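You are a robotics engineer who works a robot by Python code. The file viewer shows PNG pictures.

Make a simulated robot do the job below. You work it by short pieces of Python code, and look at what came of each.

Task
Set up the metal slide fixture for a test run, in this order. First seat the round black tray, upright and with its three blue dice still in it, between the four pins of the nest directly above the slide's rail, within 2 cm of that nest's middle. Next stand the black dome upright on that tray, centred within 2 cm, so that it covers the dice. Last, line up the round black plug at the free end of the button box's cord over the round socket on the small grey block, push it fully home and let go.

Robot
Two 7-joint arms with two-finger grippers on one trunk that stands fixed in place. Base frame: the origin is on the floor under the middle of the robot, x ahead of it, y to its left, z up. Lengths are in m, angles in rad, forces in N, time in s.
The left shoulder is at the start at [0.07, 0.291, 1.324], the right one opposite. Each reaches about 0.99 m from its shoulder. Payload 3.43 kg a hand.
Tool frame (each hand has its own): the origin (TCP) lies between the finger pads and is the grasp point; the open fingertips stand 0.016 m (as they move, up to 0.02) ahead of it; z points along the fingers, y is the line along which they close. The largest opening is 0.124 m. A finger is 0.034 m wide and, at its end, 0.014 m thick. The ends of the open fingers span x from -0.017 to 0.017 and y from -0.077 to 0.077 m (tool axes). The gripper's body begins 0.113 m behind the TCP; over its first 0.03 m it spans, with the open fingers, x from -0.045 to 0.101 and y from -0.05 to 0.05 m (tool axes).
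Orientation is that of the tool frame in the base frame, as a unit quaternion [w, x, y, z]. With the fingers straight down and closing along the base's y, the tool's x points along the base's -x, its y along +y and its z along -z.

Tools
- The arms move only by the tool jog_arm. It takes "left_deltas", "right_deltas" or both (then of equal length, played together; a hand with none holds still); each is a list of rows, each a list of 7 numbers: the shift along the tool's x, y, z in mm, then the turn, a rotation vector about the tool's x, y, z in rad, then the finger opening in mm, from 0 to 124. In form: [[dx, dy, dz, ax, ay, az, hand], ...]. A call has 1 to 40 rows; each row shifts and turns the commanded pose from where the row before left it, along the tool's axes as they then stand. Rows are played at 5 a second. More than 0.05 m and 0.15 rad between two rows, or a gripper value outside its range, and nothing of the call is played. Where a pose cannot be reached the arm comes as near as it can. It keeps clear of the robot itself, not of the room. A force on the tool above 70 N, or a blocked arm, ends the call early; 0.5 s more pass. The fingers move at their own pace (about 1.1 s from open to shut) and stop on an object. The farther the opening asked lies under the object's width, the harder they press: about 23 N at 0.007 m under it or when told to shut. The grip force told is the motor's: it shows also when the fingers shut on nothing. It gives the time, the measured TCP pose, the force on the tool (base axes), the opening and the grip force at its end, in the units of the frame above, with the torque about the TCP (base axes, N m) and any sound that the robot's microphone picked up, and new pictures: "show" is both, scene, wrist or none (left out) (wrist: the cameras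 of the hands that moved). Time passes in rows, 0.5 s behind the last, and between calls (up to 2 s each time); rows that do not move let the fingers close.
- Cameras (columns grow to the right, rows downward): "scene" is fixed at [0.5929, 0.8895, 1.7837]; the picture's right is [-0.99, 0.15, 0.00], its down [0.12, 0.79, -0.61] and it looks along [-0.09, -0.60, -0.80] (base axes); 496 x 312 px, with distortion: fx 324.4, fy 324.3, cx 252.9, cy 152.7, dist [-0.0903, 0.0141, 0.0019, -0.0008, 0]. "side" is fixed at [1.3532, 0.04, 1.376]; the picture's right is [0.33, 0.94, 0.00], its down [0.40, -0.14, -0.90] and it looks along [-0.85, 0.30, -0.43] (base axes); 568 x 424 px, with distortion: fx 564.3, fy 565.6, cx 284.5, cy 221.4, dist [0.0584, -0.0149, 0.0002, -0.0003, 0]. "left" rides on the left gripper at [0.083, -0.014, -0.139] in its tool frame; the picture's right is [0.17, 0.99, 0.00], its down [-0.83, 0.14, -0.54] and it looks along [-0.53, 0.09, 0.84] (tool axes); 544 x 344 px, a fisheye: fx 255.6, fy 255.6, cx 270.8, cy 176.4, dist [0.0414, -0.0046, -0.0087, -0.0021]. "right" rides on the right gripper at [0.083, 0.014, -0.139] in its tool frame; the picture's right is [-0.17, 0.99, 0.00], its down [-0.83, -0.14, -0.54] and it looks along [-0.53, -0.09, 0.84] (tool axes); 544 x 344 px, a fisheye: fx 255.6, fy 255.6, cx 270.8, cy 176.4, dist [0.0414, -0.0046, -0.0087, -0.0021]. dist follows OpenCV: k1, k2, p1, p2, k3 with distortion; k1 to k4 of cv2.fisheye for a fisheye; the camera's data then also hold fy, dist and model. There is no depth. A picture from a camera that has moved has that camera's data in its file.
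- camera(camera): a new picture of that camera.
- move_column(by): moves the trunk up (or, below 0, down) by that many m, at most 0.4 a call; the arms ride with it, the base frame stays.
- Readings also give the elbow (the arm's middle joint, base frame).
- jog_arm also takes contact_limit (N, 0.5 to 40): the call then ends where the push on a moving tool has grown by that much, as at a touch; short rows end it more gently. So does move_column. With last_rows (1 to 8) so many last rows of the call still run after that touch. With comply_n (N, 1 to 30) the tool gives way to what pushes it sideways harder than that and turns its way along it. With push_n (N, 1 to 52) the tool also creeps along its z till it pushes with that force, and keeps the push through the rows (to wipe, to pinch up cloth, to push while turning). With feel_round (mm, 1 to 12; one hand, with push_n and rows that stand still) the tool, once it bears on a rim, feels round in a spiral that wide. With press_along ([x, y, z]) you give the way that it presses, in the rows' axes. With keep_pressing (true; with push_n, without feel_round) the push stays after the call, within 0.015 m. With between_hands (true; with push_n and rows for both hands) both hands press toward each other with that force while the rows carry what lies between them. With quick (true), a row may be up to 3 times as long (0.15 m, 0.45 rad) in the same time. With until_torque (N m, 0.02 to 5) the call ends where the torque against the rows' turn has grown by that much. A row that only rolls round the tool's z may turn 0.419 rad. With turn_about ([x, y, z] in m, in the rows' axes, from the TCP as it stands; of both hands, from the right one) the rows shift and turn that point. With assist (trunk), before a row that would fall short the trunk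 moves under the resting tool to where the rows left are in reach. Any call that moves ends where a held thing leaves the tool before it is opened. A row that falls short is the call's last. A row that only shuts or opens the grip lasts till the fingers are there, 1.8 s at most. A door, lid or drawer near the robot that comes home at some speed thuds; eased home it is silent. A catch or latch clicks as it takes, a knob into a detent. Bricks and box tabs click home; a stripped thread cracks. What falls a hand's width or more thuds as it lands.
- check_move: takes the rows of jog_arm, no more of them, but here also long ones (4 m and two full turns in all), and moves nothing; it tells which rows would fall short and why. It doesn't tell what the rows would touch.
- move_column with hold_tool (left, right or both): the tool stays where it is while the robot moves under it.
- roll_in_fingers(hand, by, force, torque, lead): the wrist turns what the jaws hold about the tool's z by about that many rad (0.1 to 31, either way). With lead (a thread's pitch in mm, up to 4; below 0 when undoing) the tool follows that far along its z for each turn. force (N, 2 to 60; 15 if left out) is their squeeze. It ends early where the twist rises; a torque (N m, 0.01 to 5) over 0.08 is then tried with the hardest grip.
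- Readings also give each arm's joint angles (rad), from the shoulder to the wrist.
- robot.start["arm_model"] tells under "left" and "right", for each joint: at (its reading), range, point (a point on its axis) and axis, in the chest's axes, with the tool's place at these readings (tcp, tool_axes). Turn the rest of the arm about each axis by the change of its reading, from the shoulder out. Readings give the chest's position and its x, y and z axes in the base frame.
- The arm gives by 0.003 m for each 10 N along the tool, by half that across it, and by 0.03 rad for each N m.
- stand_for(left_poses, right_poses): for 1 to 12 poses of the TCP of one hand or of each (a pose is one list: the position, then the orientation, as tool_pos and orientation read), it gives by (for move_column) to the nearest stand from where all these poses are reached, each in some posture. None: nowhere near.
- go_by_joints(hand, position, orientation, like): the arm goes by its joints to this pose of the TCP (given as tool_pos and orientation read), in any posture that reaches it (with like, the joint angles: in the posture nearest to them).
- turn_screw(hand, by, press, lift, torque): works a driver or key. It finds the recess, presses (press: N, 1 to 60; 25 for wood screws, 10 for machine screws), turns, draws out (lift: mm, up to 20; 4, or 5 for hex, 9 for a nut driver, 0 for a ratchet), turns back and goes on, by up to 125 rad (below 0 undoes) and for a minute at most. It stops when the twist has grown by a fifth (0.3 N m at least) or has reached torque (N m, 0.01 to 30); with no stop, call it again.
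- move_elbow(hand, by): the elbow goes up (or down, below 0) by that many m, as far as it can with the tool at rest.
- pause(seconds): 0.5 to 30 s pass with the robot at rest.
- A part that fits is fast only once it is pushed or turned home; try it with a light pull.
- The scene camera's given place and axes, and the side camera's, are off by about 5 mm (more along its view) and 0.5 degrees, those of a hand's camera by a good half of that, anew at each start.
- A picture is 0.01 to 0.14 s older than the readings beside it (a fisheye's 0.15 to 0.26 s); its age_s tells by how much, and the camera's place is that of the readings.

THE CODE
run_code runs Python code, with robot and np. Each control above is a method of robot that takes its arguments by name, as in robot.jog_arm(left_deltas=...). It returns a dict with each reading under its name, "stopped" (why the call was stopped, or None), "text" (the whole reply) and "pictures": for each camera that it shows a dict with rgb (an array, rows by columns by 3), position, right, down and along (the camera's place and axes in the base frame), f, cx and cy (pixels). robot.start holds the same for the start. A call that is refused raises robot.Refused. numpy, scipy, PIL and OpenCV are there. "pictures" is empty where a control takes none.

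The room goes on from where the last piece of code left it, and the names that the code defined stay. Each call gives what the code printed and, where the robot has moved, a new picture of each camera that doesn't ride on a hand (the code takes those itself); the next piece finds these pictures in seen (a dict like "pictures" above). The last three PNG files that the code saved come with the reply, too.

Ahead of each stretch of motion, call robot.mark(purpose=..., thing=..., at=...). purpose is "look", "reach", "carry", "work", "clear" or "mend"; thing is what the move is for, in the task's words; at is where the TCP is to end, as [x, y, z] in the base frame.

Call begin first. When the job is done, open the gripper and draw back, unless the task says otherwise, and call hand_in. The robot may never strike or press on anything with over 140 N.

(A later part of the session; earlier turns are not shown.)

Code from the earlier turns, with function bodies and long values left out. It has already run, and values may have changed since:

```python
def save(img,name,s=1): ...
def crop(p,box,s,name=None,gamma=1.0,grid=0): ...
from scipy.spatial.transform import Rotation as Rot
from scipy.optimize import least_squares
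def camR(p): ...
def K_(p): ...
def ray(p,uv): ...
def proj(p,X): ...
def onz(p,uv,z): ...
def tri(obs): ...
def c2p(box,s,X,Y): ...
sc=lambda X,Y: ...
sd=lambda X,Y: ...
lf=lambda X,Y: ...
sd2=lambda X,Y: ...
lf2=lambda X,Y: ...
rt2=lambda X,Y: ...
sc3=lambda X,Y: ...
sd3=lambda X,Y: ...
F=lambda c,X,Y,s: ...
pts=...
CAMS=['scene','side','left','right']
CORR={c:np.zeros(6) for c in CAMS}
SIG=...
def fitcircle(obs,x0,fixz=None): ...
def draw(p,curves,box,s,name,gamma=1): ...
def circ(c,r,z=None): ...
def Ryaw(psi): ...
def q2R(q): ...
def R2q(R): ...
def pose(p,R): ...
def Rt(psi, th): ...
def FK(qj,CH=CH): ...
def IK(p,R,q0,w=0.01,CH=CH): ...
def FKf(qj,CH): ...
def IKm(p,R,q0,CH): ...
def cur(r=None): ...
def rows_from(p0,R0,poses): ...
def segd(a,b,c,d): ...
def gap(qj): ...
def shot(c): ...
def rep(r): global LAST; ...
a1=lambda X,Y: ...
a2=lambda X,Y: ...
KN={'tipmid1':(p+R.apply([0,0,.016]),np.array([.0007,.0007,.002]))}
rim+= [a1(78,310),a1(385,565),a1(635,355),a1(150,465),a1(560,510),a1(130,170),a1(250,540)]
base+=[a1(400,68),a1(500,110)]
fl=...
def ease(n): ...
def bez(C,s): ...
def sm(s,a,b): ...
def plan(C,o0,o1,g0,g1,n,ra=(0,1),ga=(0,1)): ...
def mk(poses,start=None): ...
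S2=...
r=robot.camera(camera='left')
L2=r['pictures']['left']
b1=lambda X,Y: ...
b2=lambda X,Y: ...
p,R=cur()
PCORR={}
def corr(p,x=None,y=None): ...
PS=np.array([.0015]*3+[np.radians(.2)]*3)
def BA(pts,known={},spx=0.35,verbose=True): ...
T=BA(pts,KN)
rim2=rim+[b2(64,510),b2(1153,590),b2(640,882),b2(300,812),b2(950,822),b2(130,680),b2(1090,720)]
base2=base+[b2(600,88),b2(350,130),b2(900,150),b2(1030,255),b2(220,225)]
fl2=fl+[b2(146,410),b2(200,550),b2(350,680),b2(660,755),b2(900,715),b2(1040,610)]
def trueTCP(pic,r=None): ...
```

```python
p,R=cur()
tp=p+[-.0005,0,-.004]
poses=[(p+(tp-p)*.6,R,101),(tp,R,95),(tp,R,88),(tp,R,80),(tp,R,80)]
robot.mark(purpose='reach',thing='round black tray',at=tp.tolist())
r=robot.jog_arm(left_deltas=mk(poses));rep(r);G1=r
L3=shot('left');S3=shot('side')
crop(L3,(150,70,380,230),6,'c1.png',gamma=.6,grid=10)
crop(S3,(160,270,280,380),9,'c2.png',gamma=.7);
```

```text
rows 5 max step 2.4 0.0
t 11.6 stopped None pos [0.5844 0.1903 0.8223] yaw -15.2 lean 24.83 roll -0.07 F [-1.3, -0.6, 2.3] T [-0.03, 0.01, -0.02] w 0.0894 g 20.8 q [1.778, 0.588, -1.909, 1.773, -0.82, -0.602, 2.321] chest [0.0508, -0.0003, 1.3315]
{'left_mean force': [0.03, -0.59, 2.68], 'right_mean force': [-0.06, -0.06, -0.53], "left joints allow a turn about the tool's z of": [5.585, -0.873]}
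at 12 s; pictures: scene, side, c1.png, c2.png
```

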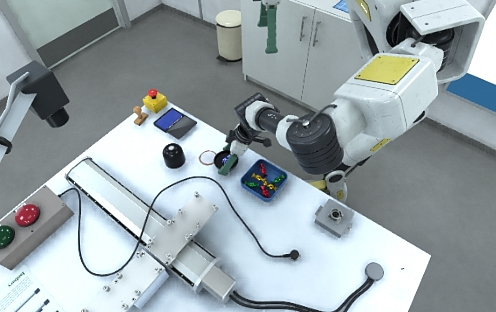

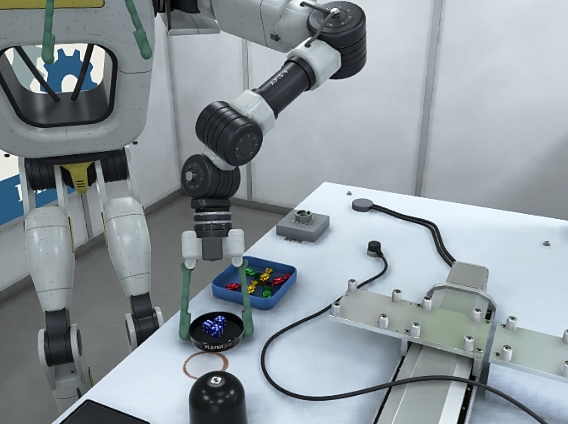

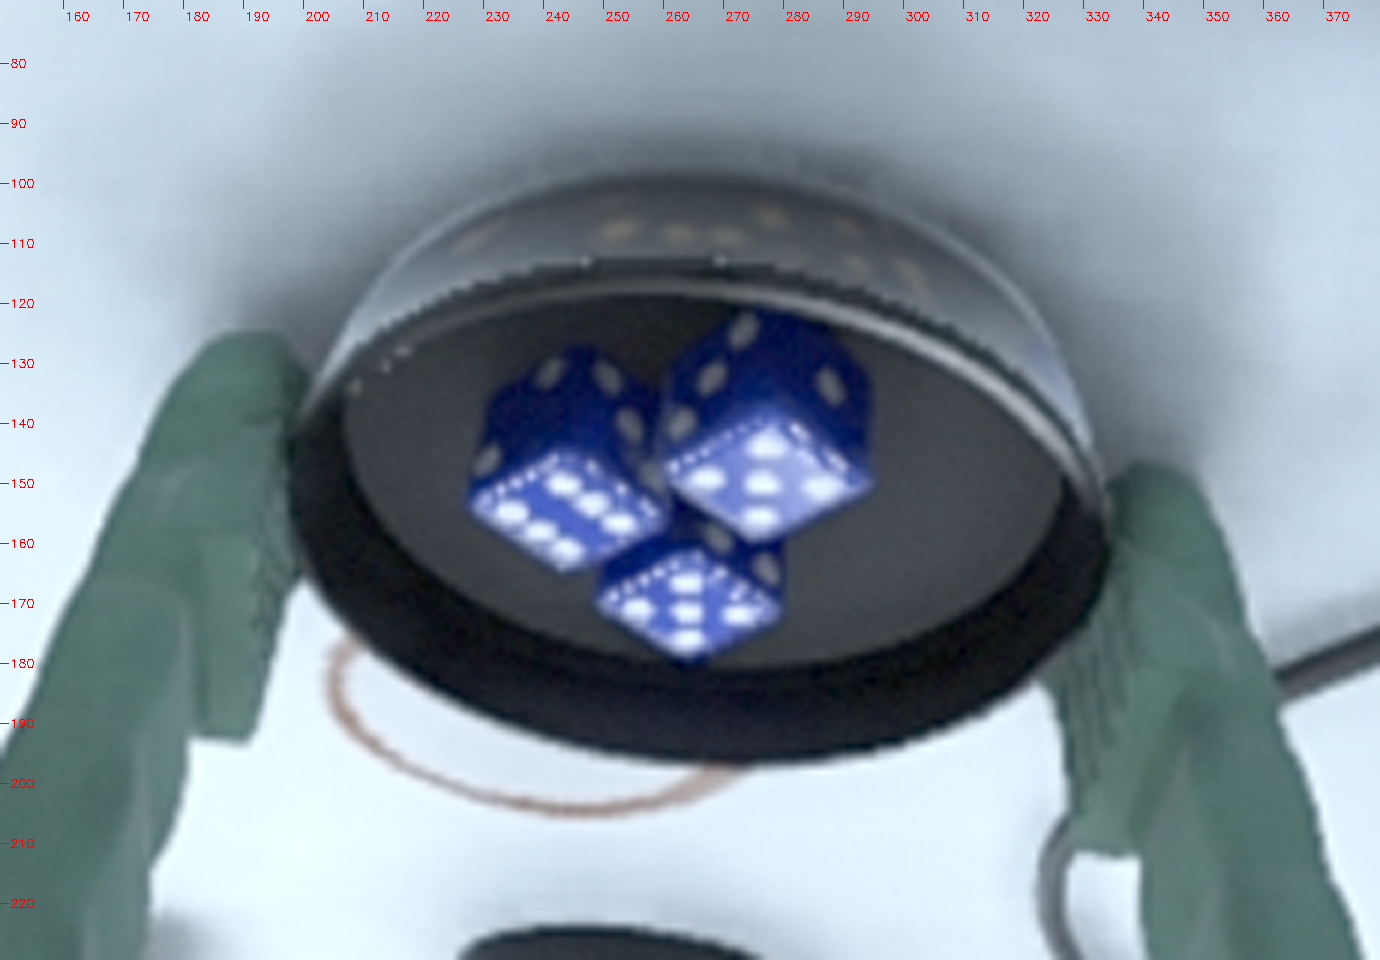

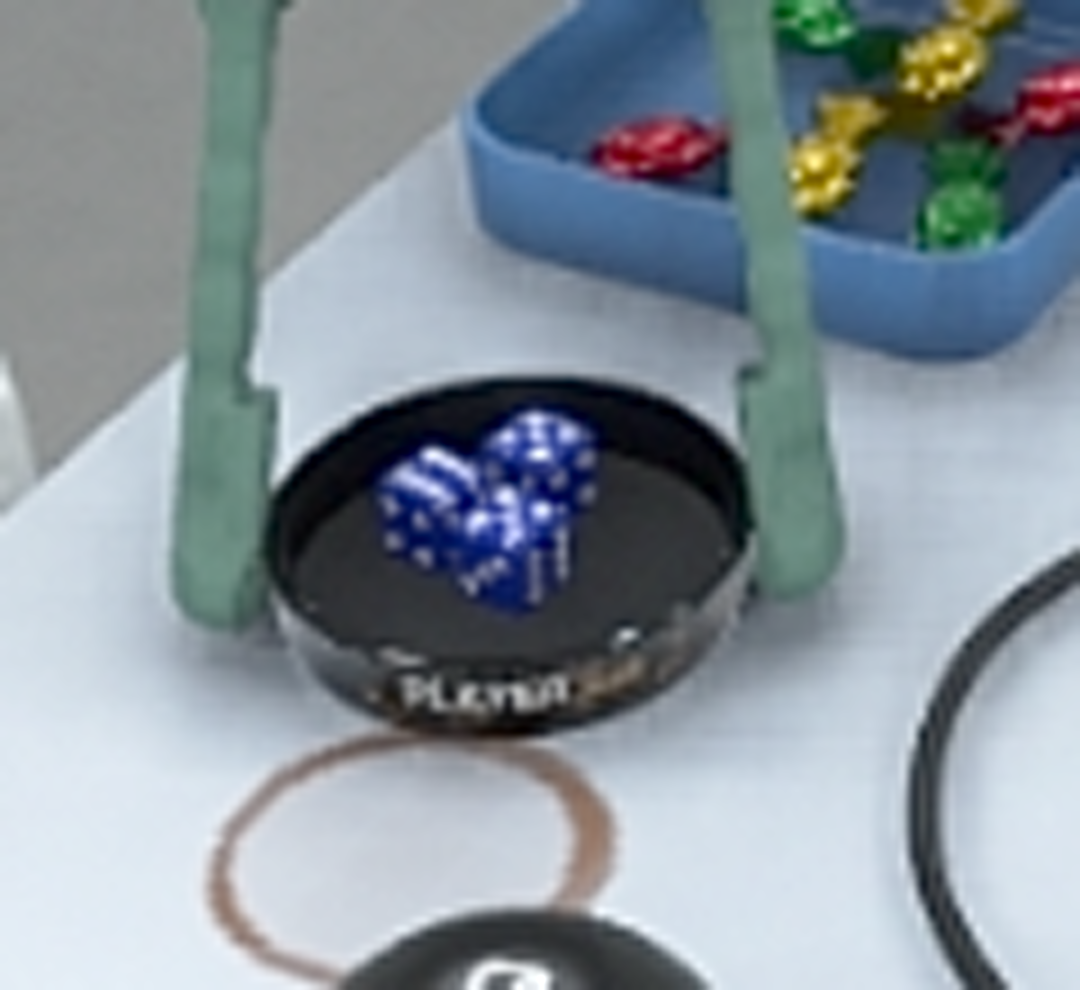

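```python
N=np.mean([T['pin'+k] for k in 'ABCD'],0);print(N)
p,R=cur()
H=np.array([N[0]-.0014,N[1]-.0014,.934])
C=[p,p+[0,0,.13],p+[.02,.04,.18],H+[-.04,-.06,.045],H+[0,0,.025],H]
poses=plan(C,(-15.2,24.85),(45,24.85),80,80,20,ra=(.12,.93))
for q_ in poses: print(q_[0].round(3),end=' ')
rows=mk(poses);c=robot.check_move(left_deltas=rows);print(c['text'])
c2=robot.check_move(left_deltas=mk(poses+[(H+[0,0,-.04],Rt(45,24.85),80)]));print(c2['text'])
if 'short' not in c['text']+c2['text']:
    robot.mark(purpose='carry',thing='round black tray with its three blue dice',at=[H[0],H[1],.90])
    r=robot.jog_arm(left_deltas=rows);rep(r)
    S4=shot('side');C4=shot('scene');L4=shot('left')
    draw(L4,[T[k] for k in T if k[:3] in('pin','hol')],(100,0,440,260),4,'c1.png',gamma=.8)
    crop(S4,(370,230,520,370),8,'c2.png',gamma=.8,grid=10)
    crop(C4,(115,190,215,285),10,'c3.png',gamma=1,grid=10)
```

```text
[0.7778 0.4954 0.8913]
[0.584 0.19  0.825] [0.584 0.19  0.834] [0.585 0.191 0.847] [0.586 0.193 0.866] [0.589 0.198 0.889] [0.595 0.208 0.914] [0.605 0.226 0.936] [0.621 0.251 0.953] [0.638 0.279 0.964] [0.657 0.309 0.97 ] [0.676 0.34  0.973] [0.695 0.369 0.973] [0.713 0.397 0.971] [0.73  0.423 0.968] [0.745 0.446 0.963] [0.757 0.465 0.957] [0.767 0.48  0.951] [0.774 0.49  0.944] [0.776 0.494 0.937] [0.776 0.494 0.934] rows 20 max step 36.1 0.126
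every row is in reach
rows 21 max step 40.0 0.126
every row is in reach
t 15.9 stopped None pos [0.7775 0.4958 0.9344] yaw 45.25 lean 25.25 roll 0.24 F [0.5, -1.1, -1.3] T [0.03, -0.03, 0.02] w 0.0894 g 20.5 q [1.941, 0.517, -1.813, 0.791, -1.131, -0.243, 2.649] chest [0.0515, 0.001, 1.3328]
{"left joints allow a turn about the tool's z of": [6.109, -4.189]}
at 16 s; pictures: scene, side, c1.png, c2.png, c3.png
```

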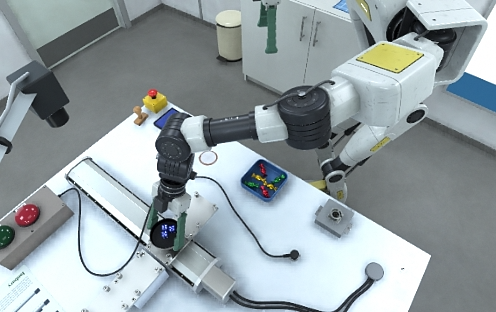

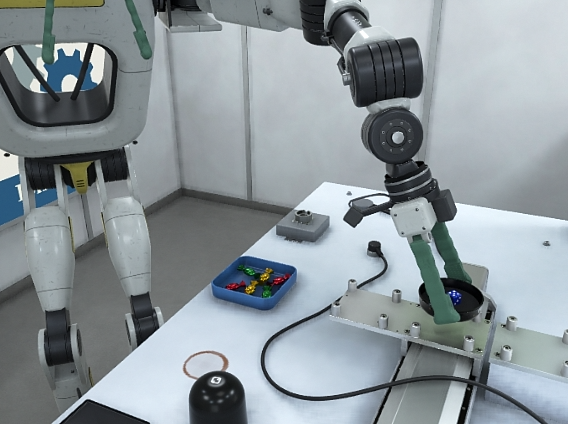

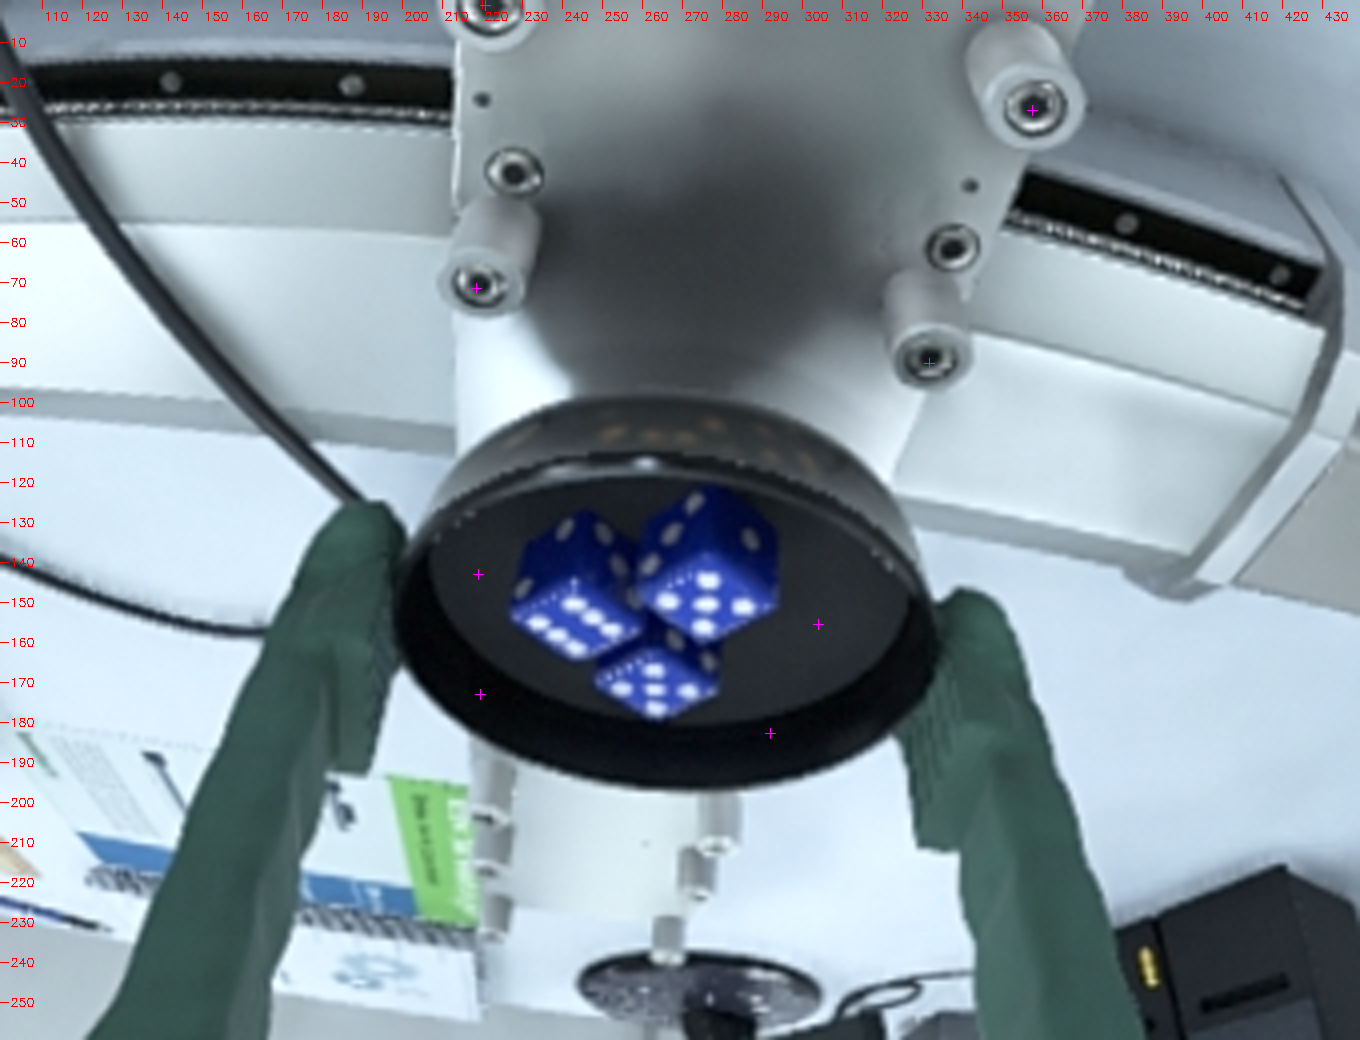

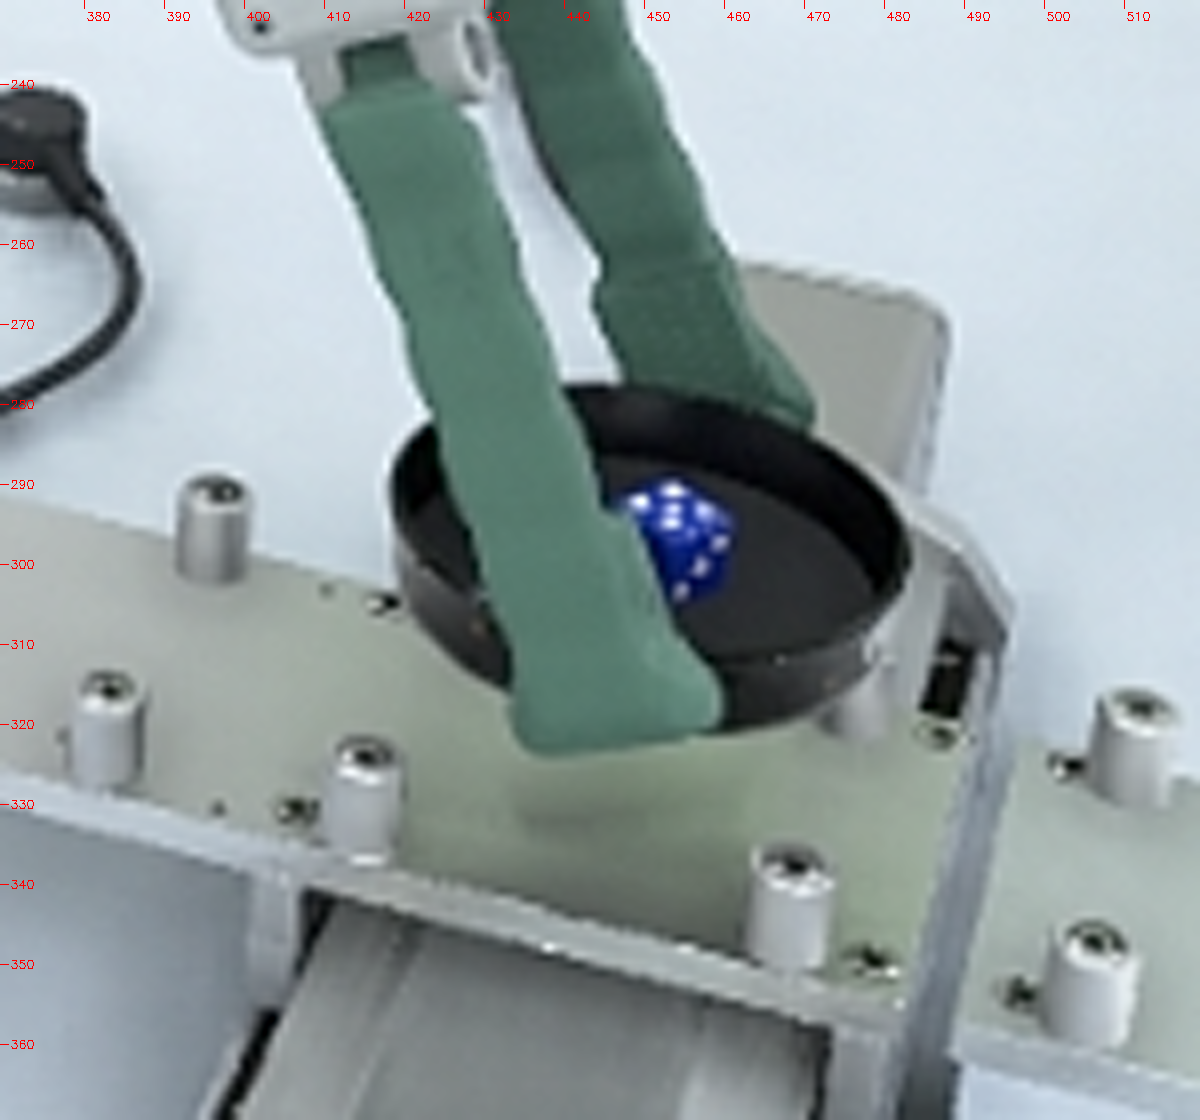

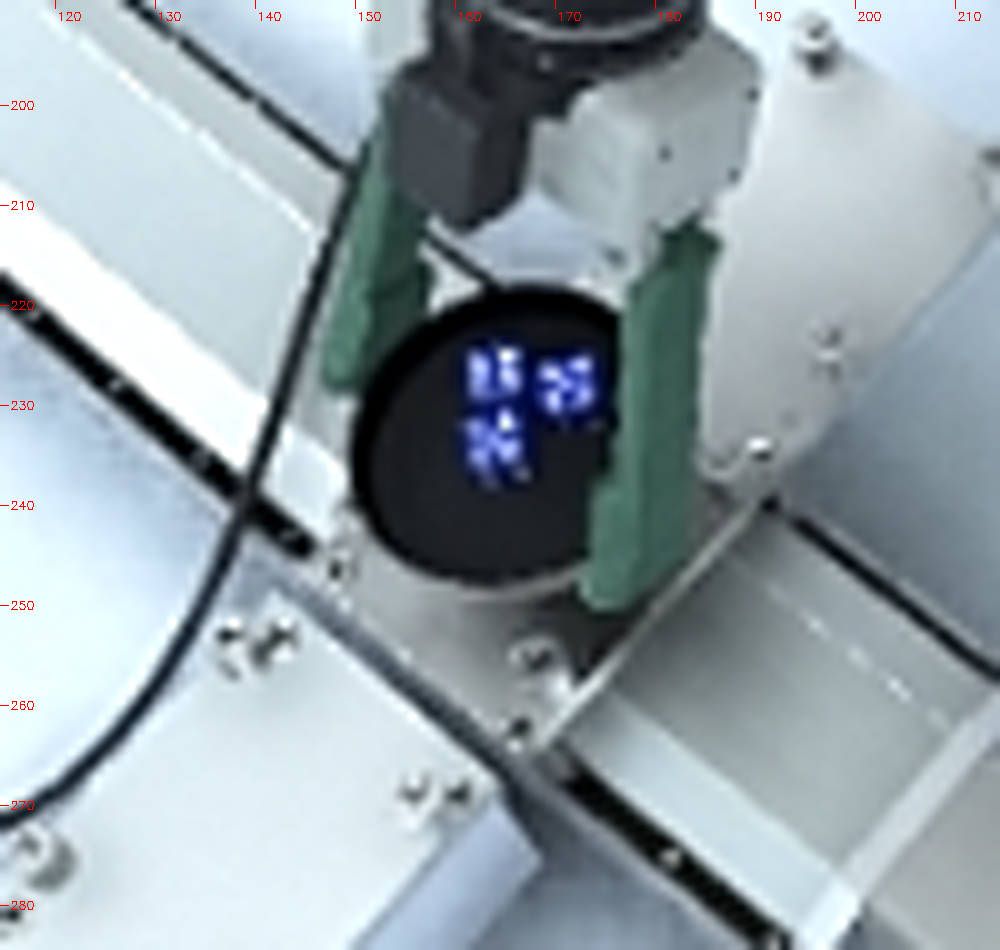

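```python
d1=lambda X,Y:(L4,c2p((100,0),4,X,Y));d2=lambda X,Y:(S4,c2p((370,230),8,X,Y));d3=lambda X,Y:(C4,c2p((115,190),10,X,Y))
for k,o in {'pinA':d1(480,286),'pinB':d1(931,360),'pinF':d1(1035,109),'pinE':d1(490,4)}.items(): pts[k].append(o)
pts['scrA']=[d1(514,172),d2(296,809)];pts['scrB']=[d1(952,249),d2(382,602)]
pts['hA']=[d1(482,100),d2(218,808)];pts['hB']=[d1(970,186),d2(326,590)]
pts['die3h']=[d1(655,689),d2(673,512),d3(494,440)];pts['die2h']=[d1(706,604),d3(567,380)];pts['die1h']=[d1(576,626),d3(494,370)]
T=BA(pts,KN,verbose=False)
for k in ['pinA','pinB','pinC','pinD','scrA','scrB','hA','hB','hole','die1h','die2h','die3h']: print(k,T[k])
N=np.mean([T['pin'+k] for k in 'ABCD'],0);print('N',N)
rimh=[d1(393,610),d1(690,791),d1(500,745),d1(850,757),d1(430,690),d1(915,700),d2(388,490),d2(914,565),d2(600,381),d2(760,412),d2(860,470),d3(352,460),d3(545,284),d3(410,340)]
x,e=fitcircle(rimh,[.778,.495,.927,.0446]);print(x,e,x[:3]-N)
flh=[d1(430,560),d1(450,625),d1(530,692),d1(760,722),d1(860,680),d1(908,610)]
x2,e=fitcircle(flh+[d2(660,458),d2(780,490),d2(865,570)],[.778,.495,.915,.0407]);print(x2,e,x2[:3]-N)
print(trueTCP(L4)[0],cur()[0])
```

```text
scene [ 0.8 -0.9  8.5] [-0.42 -0.03 -0.14] sd [3.  2.9 3.2]
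side [1.8 0.8 1.6] [-0.13 -0.1   0.25] sd [2.4 2.5 2.9]
left [ 3.6 -0.  -1.7] [-0.29  0.05  0.17] sd [1.1 1.5 1.3]
right [-0.3  1.3 -3.9] [0.16 0.06 0.04] sd [1.7 1.9 2.6]
 pic left [0.4013 0.5042 1.2117] [0.1 0.5 0. ] [ 0.04 -0.06  0.03]
 pic left [0.4444 0.2667 1.062 ] [-0.5  0.9 -1.9] [ 0.02  0.05 -0.06]
 pic left [0.6928 0.3905 1.0257] [ 0.4  0.2 -0.2] [-0.01  0.07 -0.02]
 pic left [0.4545 0.2122 0.9163] [-0.   0.6  2.1] [-0.   -0.23  0.02]
 pic right [0.3429 0.0851 1.3828] [ 0.2 -0.2  0.8] [0.07 0.09 0.  ]
pinA [0.7772 0.4424 0.8914]
pinB [0.7252 0.495  0.891 ]
pinC [0.7773 0.5481 0.8916]
pinD [0.8297 0.495  0.8912]
scrA [0.7676 0.4355 0.874 ]
scrB [0.7153 0.4867 0.8753]
hA [0.7627 0.4225 0.8741]
hB [0.7074 0.4779 0.8744]
hole [0.6512 0.3941 0.8741]
die1h [0.7805 0.4783 0.9349]
die2h [0.7604 0.4841 0.9352]
die3h [0.7815 0.499  0.934 ]
N [0.7773 0.4951 0.8913]
[0.7777 0.4961 0.9315 0.0443] [-0.   0.9  0.1  0.4 -0.6 -0.8  0.9  0.6  0.1  0.1 -0.3 -0.5  0.4 -0.6] [0.0004 0.0009 0.0402]
[0.7776 0.4959 0.92   0.0405] [ 0.  -0.   0.1  0.3  0.2  0.1 -0.8  0.1 -0.5] [0.0003 0.0008 0.0287]
[0.7778 0.4959 0.9341] [0.7775 0.4958 0.9344]
at 16 s; pictures: none, as the robot has not moved
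```

```python
p,R=cur()
dz=np.cumsum([3,5,5,5,5,4,3,2,1.5,1.2,1.2,1.2,1.2,1.2,1.2])/1000
poses=[(p+np.array([-.0004,-.0009,0])*min(1,d/.012)-[0,0,d],R,80) for d in dz]
robot.mark(purpose='carry',thing='round black tray with its three blue dice',at=[.777,.495,.898])
r=robot.jog_arm(left_deltas=mk(poses),contact_limit=3);rep(r)
S5=shot('side');C5=shot('scene');L5=shot('left')
draw(L5,[T[k] for k in T if k[:3] in('pin','hol')],(100,0,440,260),4,'c1.png',gamma=.8)
crop(S5,(370,250,520,370),8,'c2.png',gamma=.8,grid=10);
```

```text
rows 15 max step 5.0 0.0
t 19.5 stopped stopped in row 15 (left hand): the force on the tool changed by as much as was asked; the commanded pose now lies on the row's line, as far along as the tool got pos [0.7768 0.4932 0.897 ] yaw 45.12 lean 25.22 roll 0.16 F [0.3, 0.9, 0.0] T [-0.04, -0.02, -0.01] w 0.0894 g 20.3 q [1.895, 0.489, -1.859, 0.75, -1.059, -0.216, 2.658] chest [0.0526, -0.0003, 1.3322]
{"left joints allow a turn about the tool's z of": [6.109, -4.363], 'stopped in row 15 (left hand)': "the force on the tool changed by as much as was asked; the commanded pose now lies on the row's line, as far along as the tool got"}
at 20 s; pictures: scene, side, c1.png, c2.png
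```

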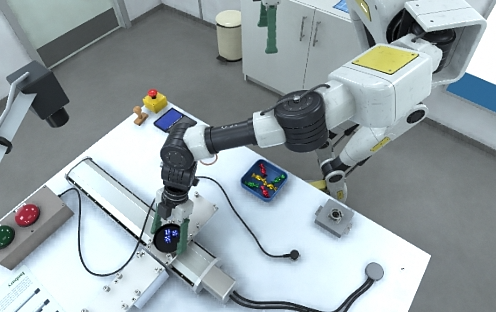

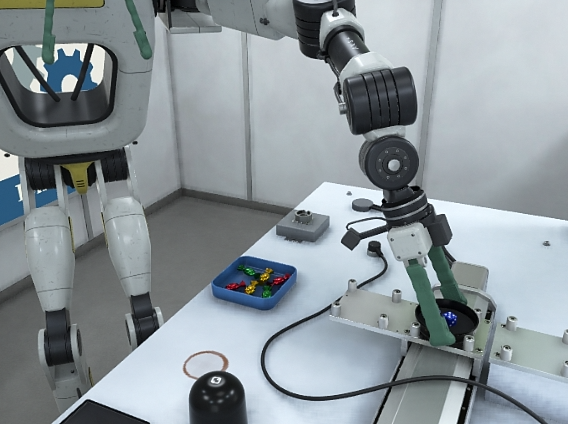

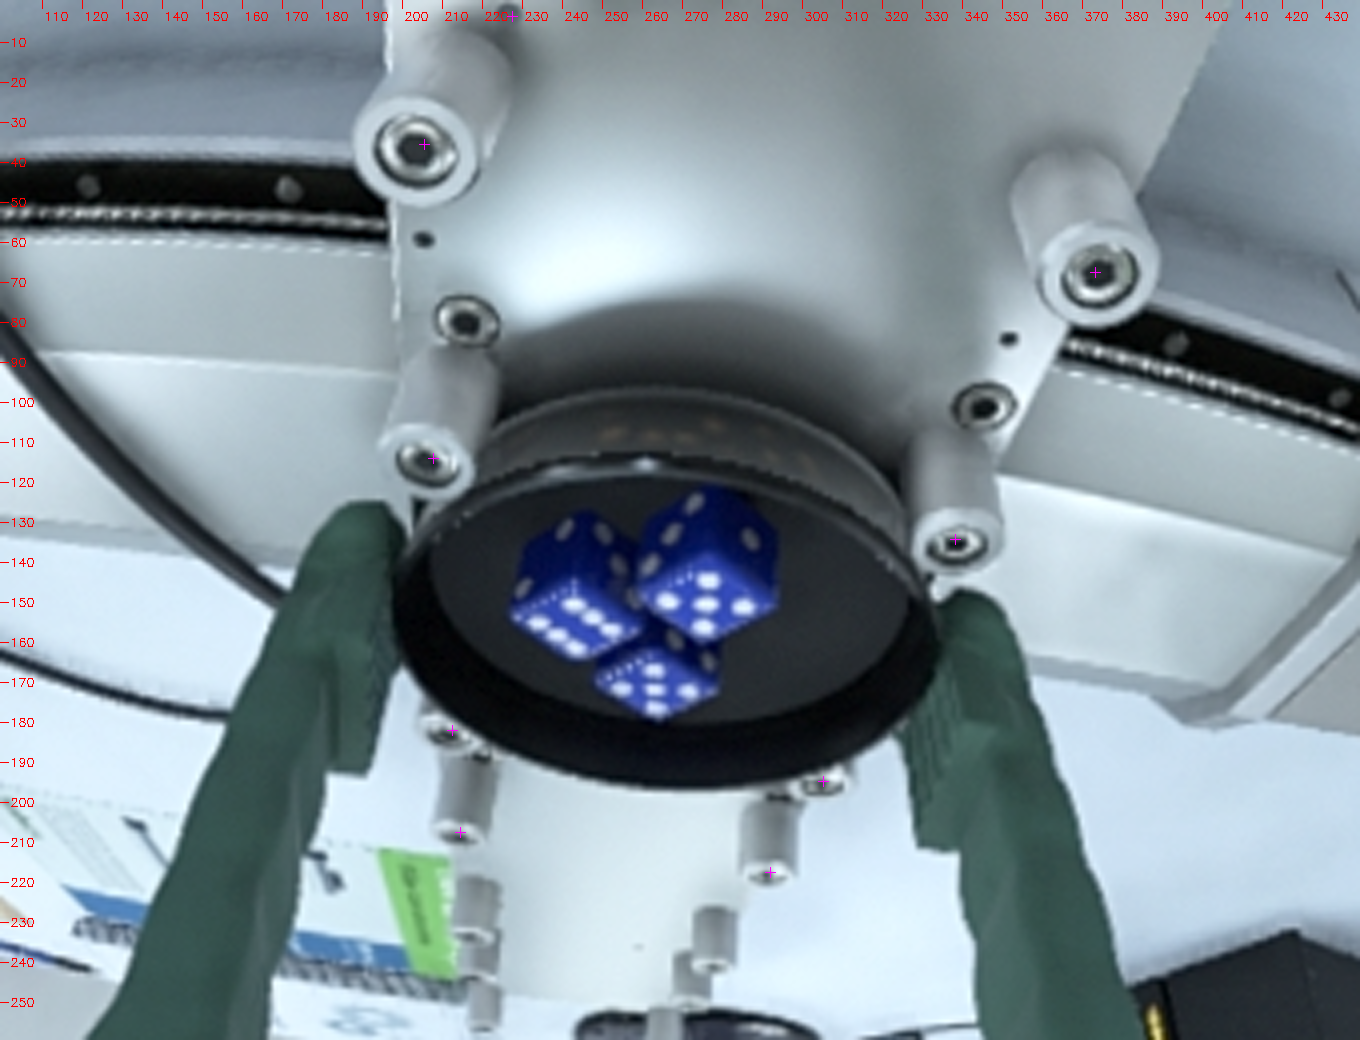

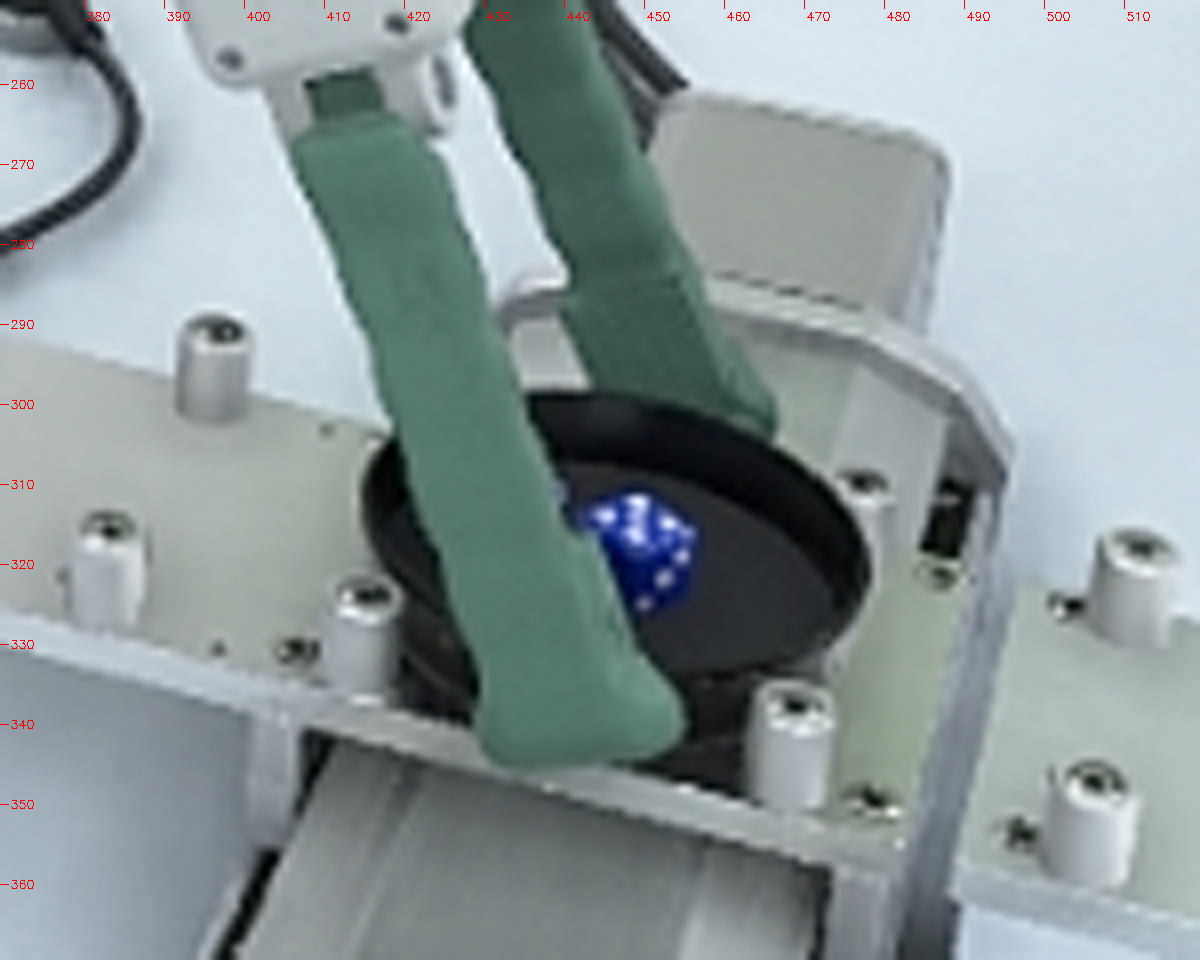

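```python
p,R=cur()
DOME=np.array([.7747,.148,.840])
rel=[(p,R,96),(p,R,102),(p,R,102)]
C=[p,p+[0,0,.07],p+[0,0,.10],(p+DOME)/2+[-.03,0,.08],DOME+[0,0,.13],DOME+[0,0,.11],DOME+[0,0,.07],DOME]
go=plan(C,(45.1,25.2),(15,25),102,102,18,ra=(.12,.8))
for q_ in go: print(q_[0].round(3),end=' ')
rows=mk(rel+go);c=robot.check_move(left_deltas=rows);print(c['text'])
if 'short' not in c['text']:
    robot.mark(purpose='clear',thing='round black tray',at=p.tolist())
    r=robot.jog_arm(left_deltas=[[0,0,0,0,0,0,102]]);rep(r)
    L6=shot('left');S6=shot('side');R6=r
    if r['left_gripper_width']>.099:
        robot.mark(purpose='reach',thing='black dome',at=DOME.tolist())
        r=robot.jog_arm(left_deltas=mk(go));rep(r)
        S7=shot('side');C7=shot('scene');R7=shot('right');L7=shot('left')
        draw(L7,[circ([.7747,.148,.798],.038),T['dometop'],cur()[0]],(130,40,400,270),5,'c1.png',gamma=.7)
        crop(S7,(390,280,500,365),10,'c2.png',gamma=.7,grid=10)
        crop(C7,(130,205,200,275),14,'c3.png',gamma=.7,grid=10)
```

```text
[0.777 0.493 0.901] [0.777 0.493 0.911] [0.776 0.491 0.929] [0.775 0.48  0.949] [0.772 0.453 0.961] [0.77  0.42  0.966] [0.768 0.383 0.967] [0.767 0.343 0.966] [0.767 0.302 0.963] [0.768 0.261 0.959] [0.769 0.222 0.953] [0.771 0.186 0.942] [0.773 0.159 0.923] [0.774 0.15  0.895] [0.775 0.148 0.872] [0.775 0.148 0.854] [0.775 0.148 0.844] [0.775 0.148 0.84 ] rows 21 max step 41.1 0.084
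every row is in reach
t 20.3 stopped None pos [0.7768 0.4931 0.897 ] yaw 45.12 lean 25.22 roll 0.16 F [0.2, -0.5, 0.1] T [0.01, 0.0, -0.02] w 0.1019 g 0.0 q [1.895, 0.489, -1.859, 0.75, -1.059, -0.216, 2.658] chest [0.0526, -0.0004, 1.3323]
{'left_mean force': [0.07, 0.11, 0.07], 'right_mean force': [-0.09, 0.1, 0.14], "left joints allow a turn about the tool's z of": [6.109, -4.363]}
rows 18 max step 41.1 0.084
t 24.3 stopped None pos [0.7751 0.1504 0.8422] yaw 14.98 lean 25.0 roll -0.38 F [-0.4, 1.3, 0.2] T [0.01, -0.02, 0.04] w 0.1019 g 0.1 q [1.805, 0.063, -1.864, 0.789, -0.977, -0.305, 2.573] chest [0.0503, 0.0005, 1.3319]
{"left joints allow a turn about the tool's z of": [6.109, -3.316]}
at 24 s; pictures: scene, side, c1.png, c2.png, c3.png
```

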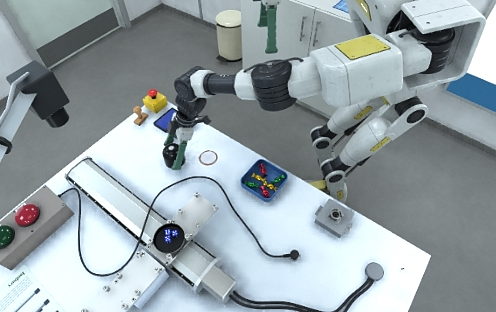

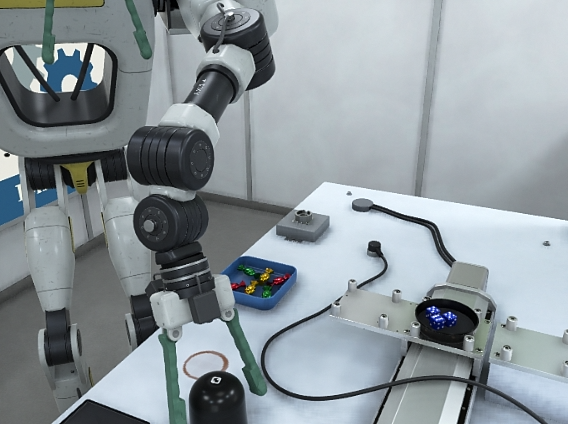

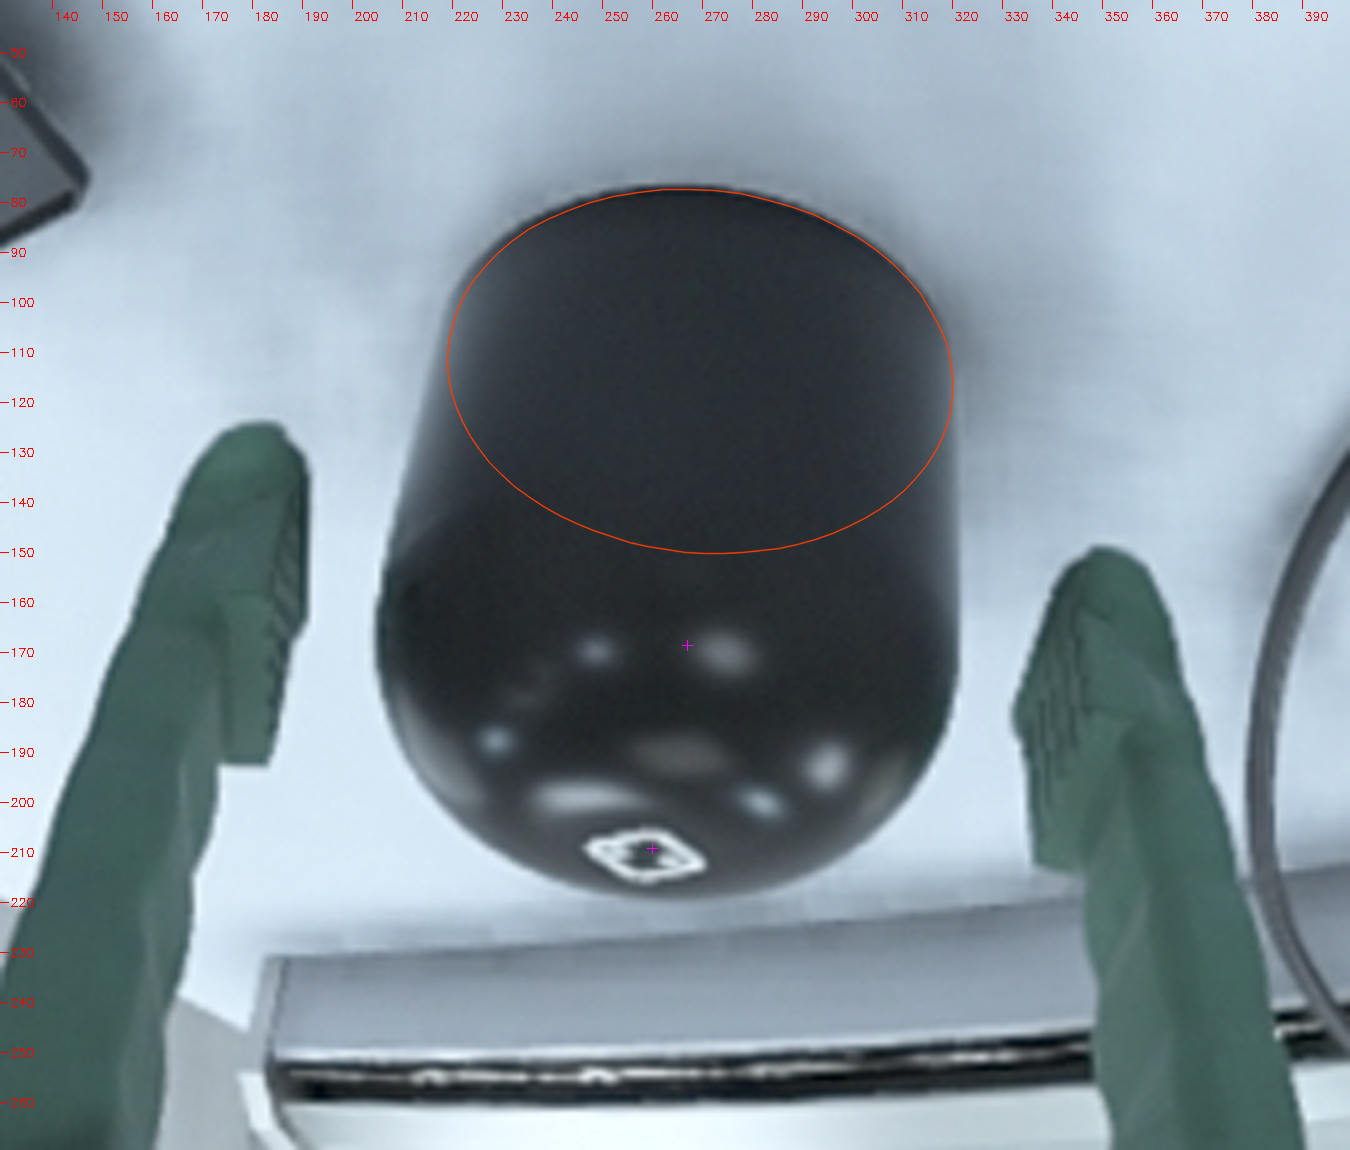

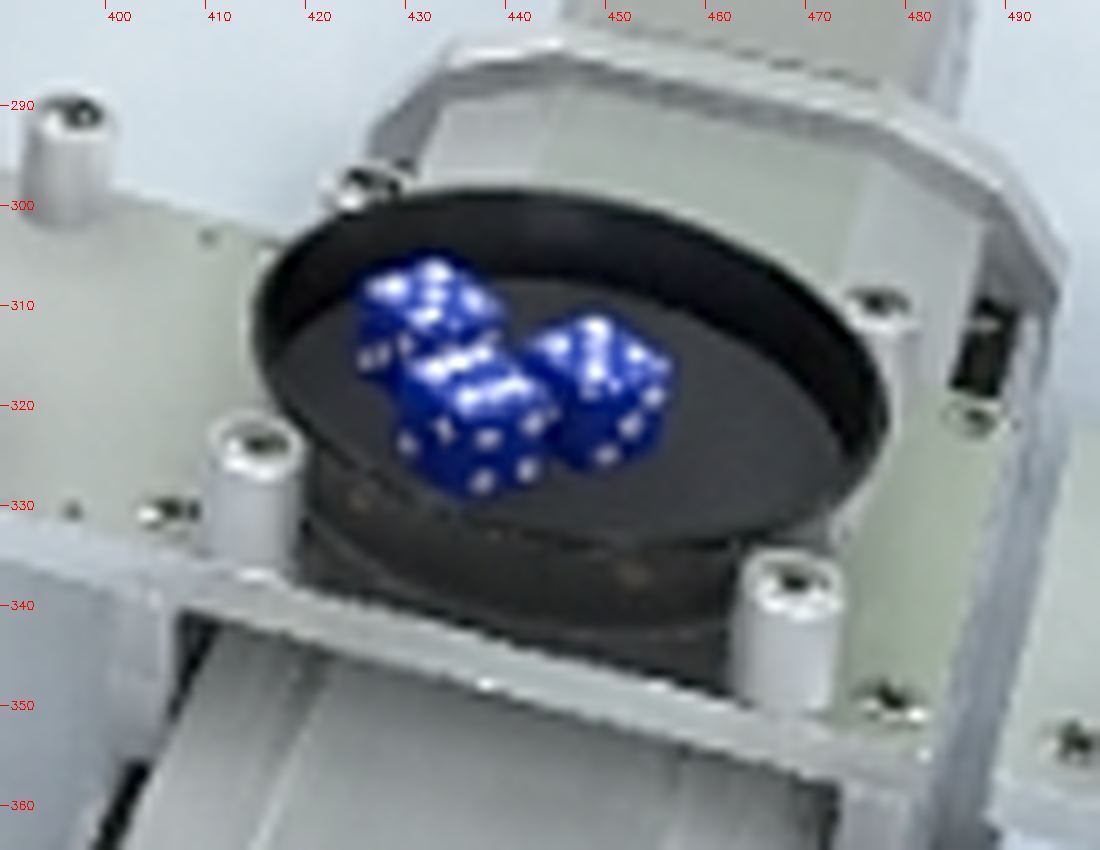

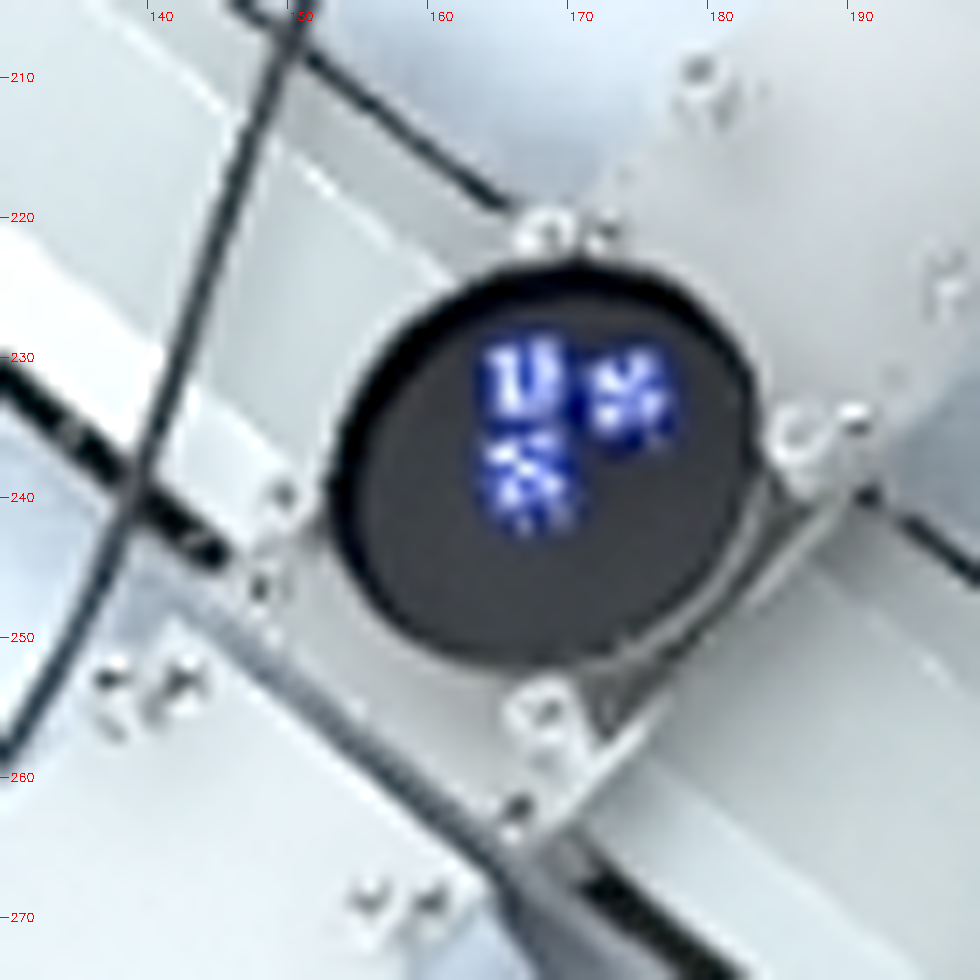

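```python
p,R=cur()
tp=p+[0,-.002,-.002]
robot.mark(purpose='reach',thing='black dome',at=tp.tolist())
r=robot.jog_arm(left_deltas=mk([(tp,R,92),(tp,R,82),(tp,R,74),(tp,R,66),(tp,R,66)]));rep(r);G2=r
S8=shot('side');L8=shot('left')
draw(L8,[circ([.7747,.148,.798],.038),T['dometop'],cur()[0]],(130,40,400,270),5,'c1.png',gamma=.7)
crop(L6,(180,20,400,230),6,'c2.png',gamma=.7,grid=10);
```

```text
rows 5 max step 2.8 0.0
t 25.9 stopped None pos [0.776  0.147  0.8386] yaw 15.01 lean 25.01 roll -0.27 F [0.4, -0.4, 0.9] T [0.01, -0.02, 0.03] w 0.0761 g 21.0 q [1.798, 0.051, -1.866, 0.768, -0.972, -0.302, 2.566] chest [0.0502, 0.0005, 1.3319]
{'left_mean force': [0.12, -0.24, 0.03], 'right_mean force': [0.0, -0.05, 0.12], "left joints allow a turn about the tool's z of": [6.109, -3.316]}
at 26 s; pictures: scene, side, c1.png, c2.png
```

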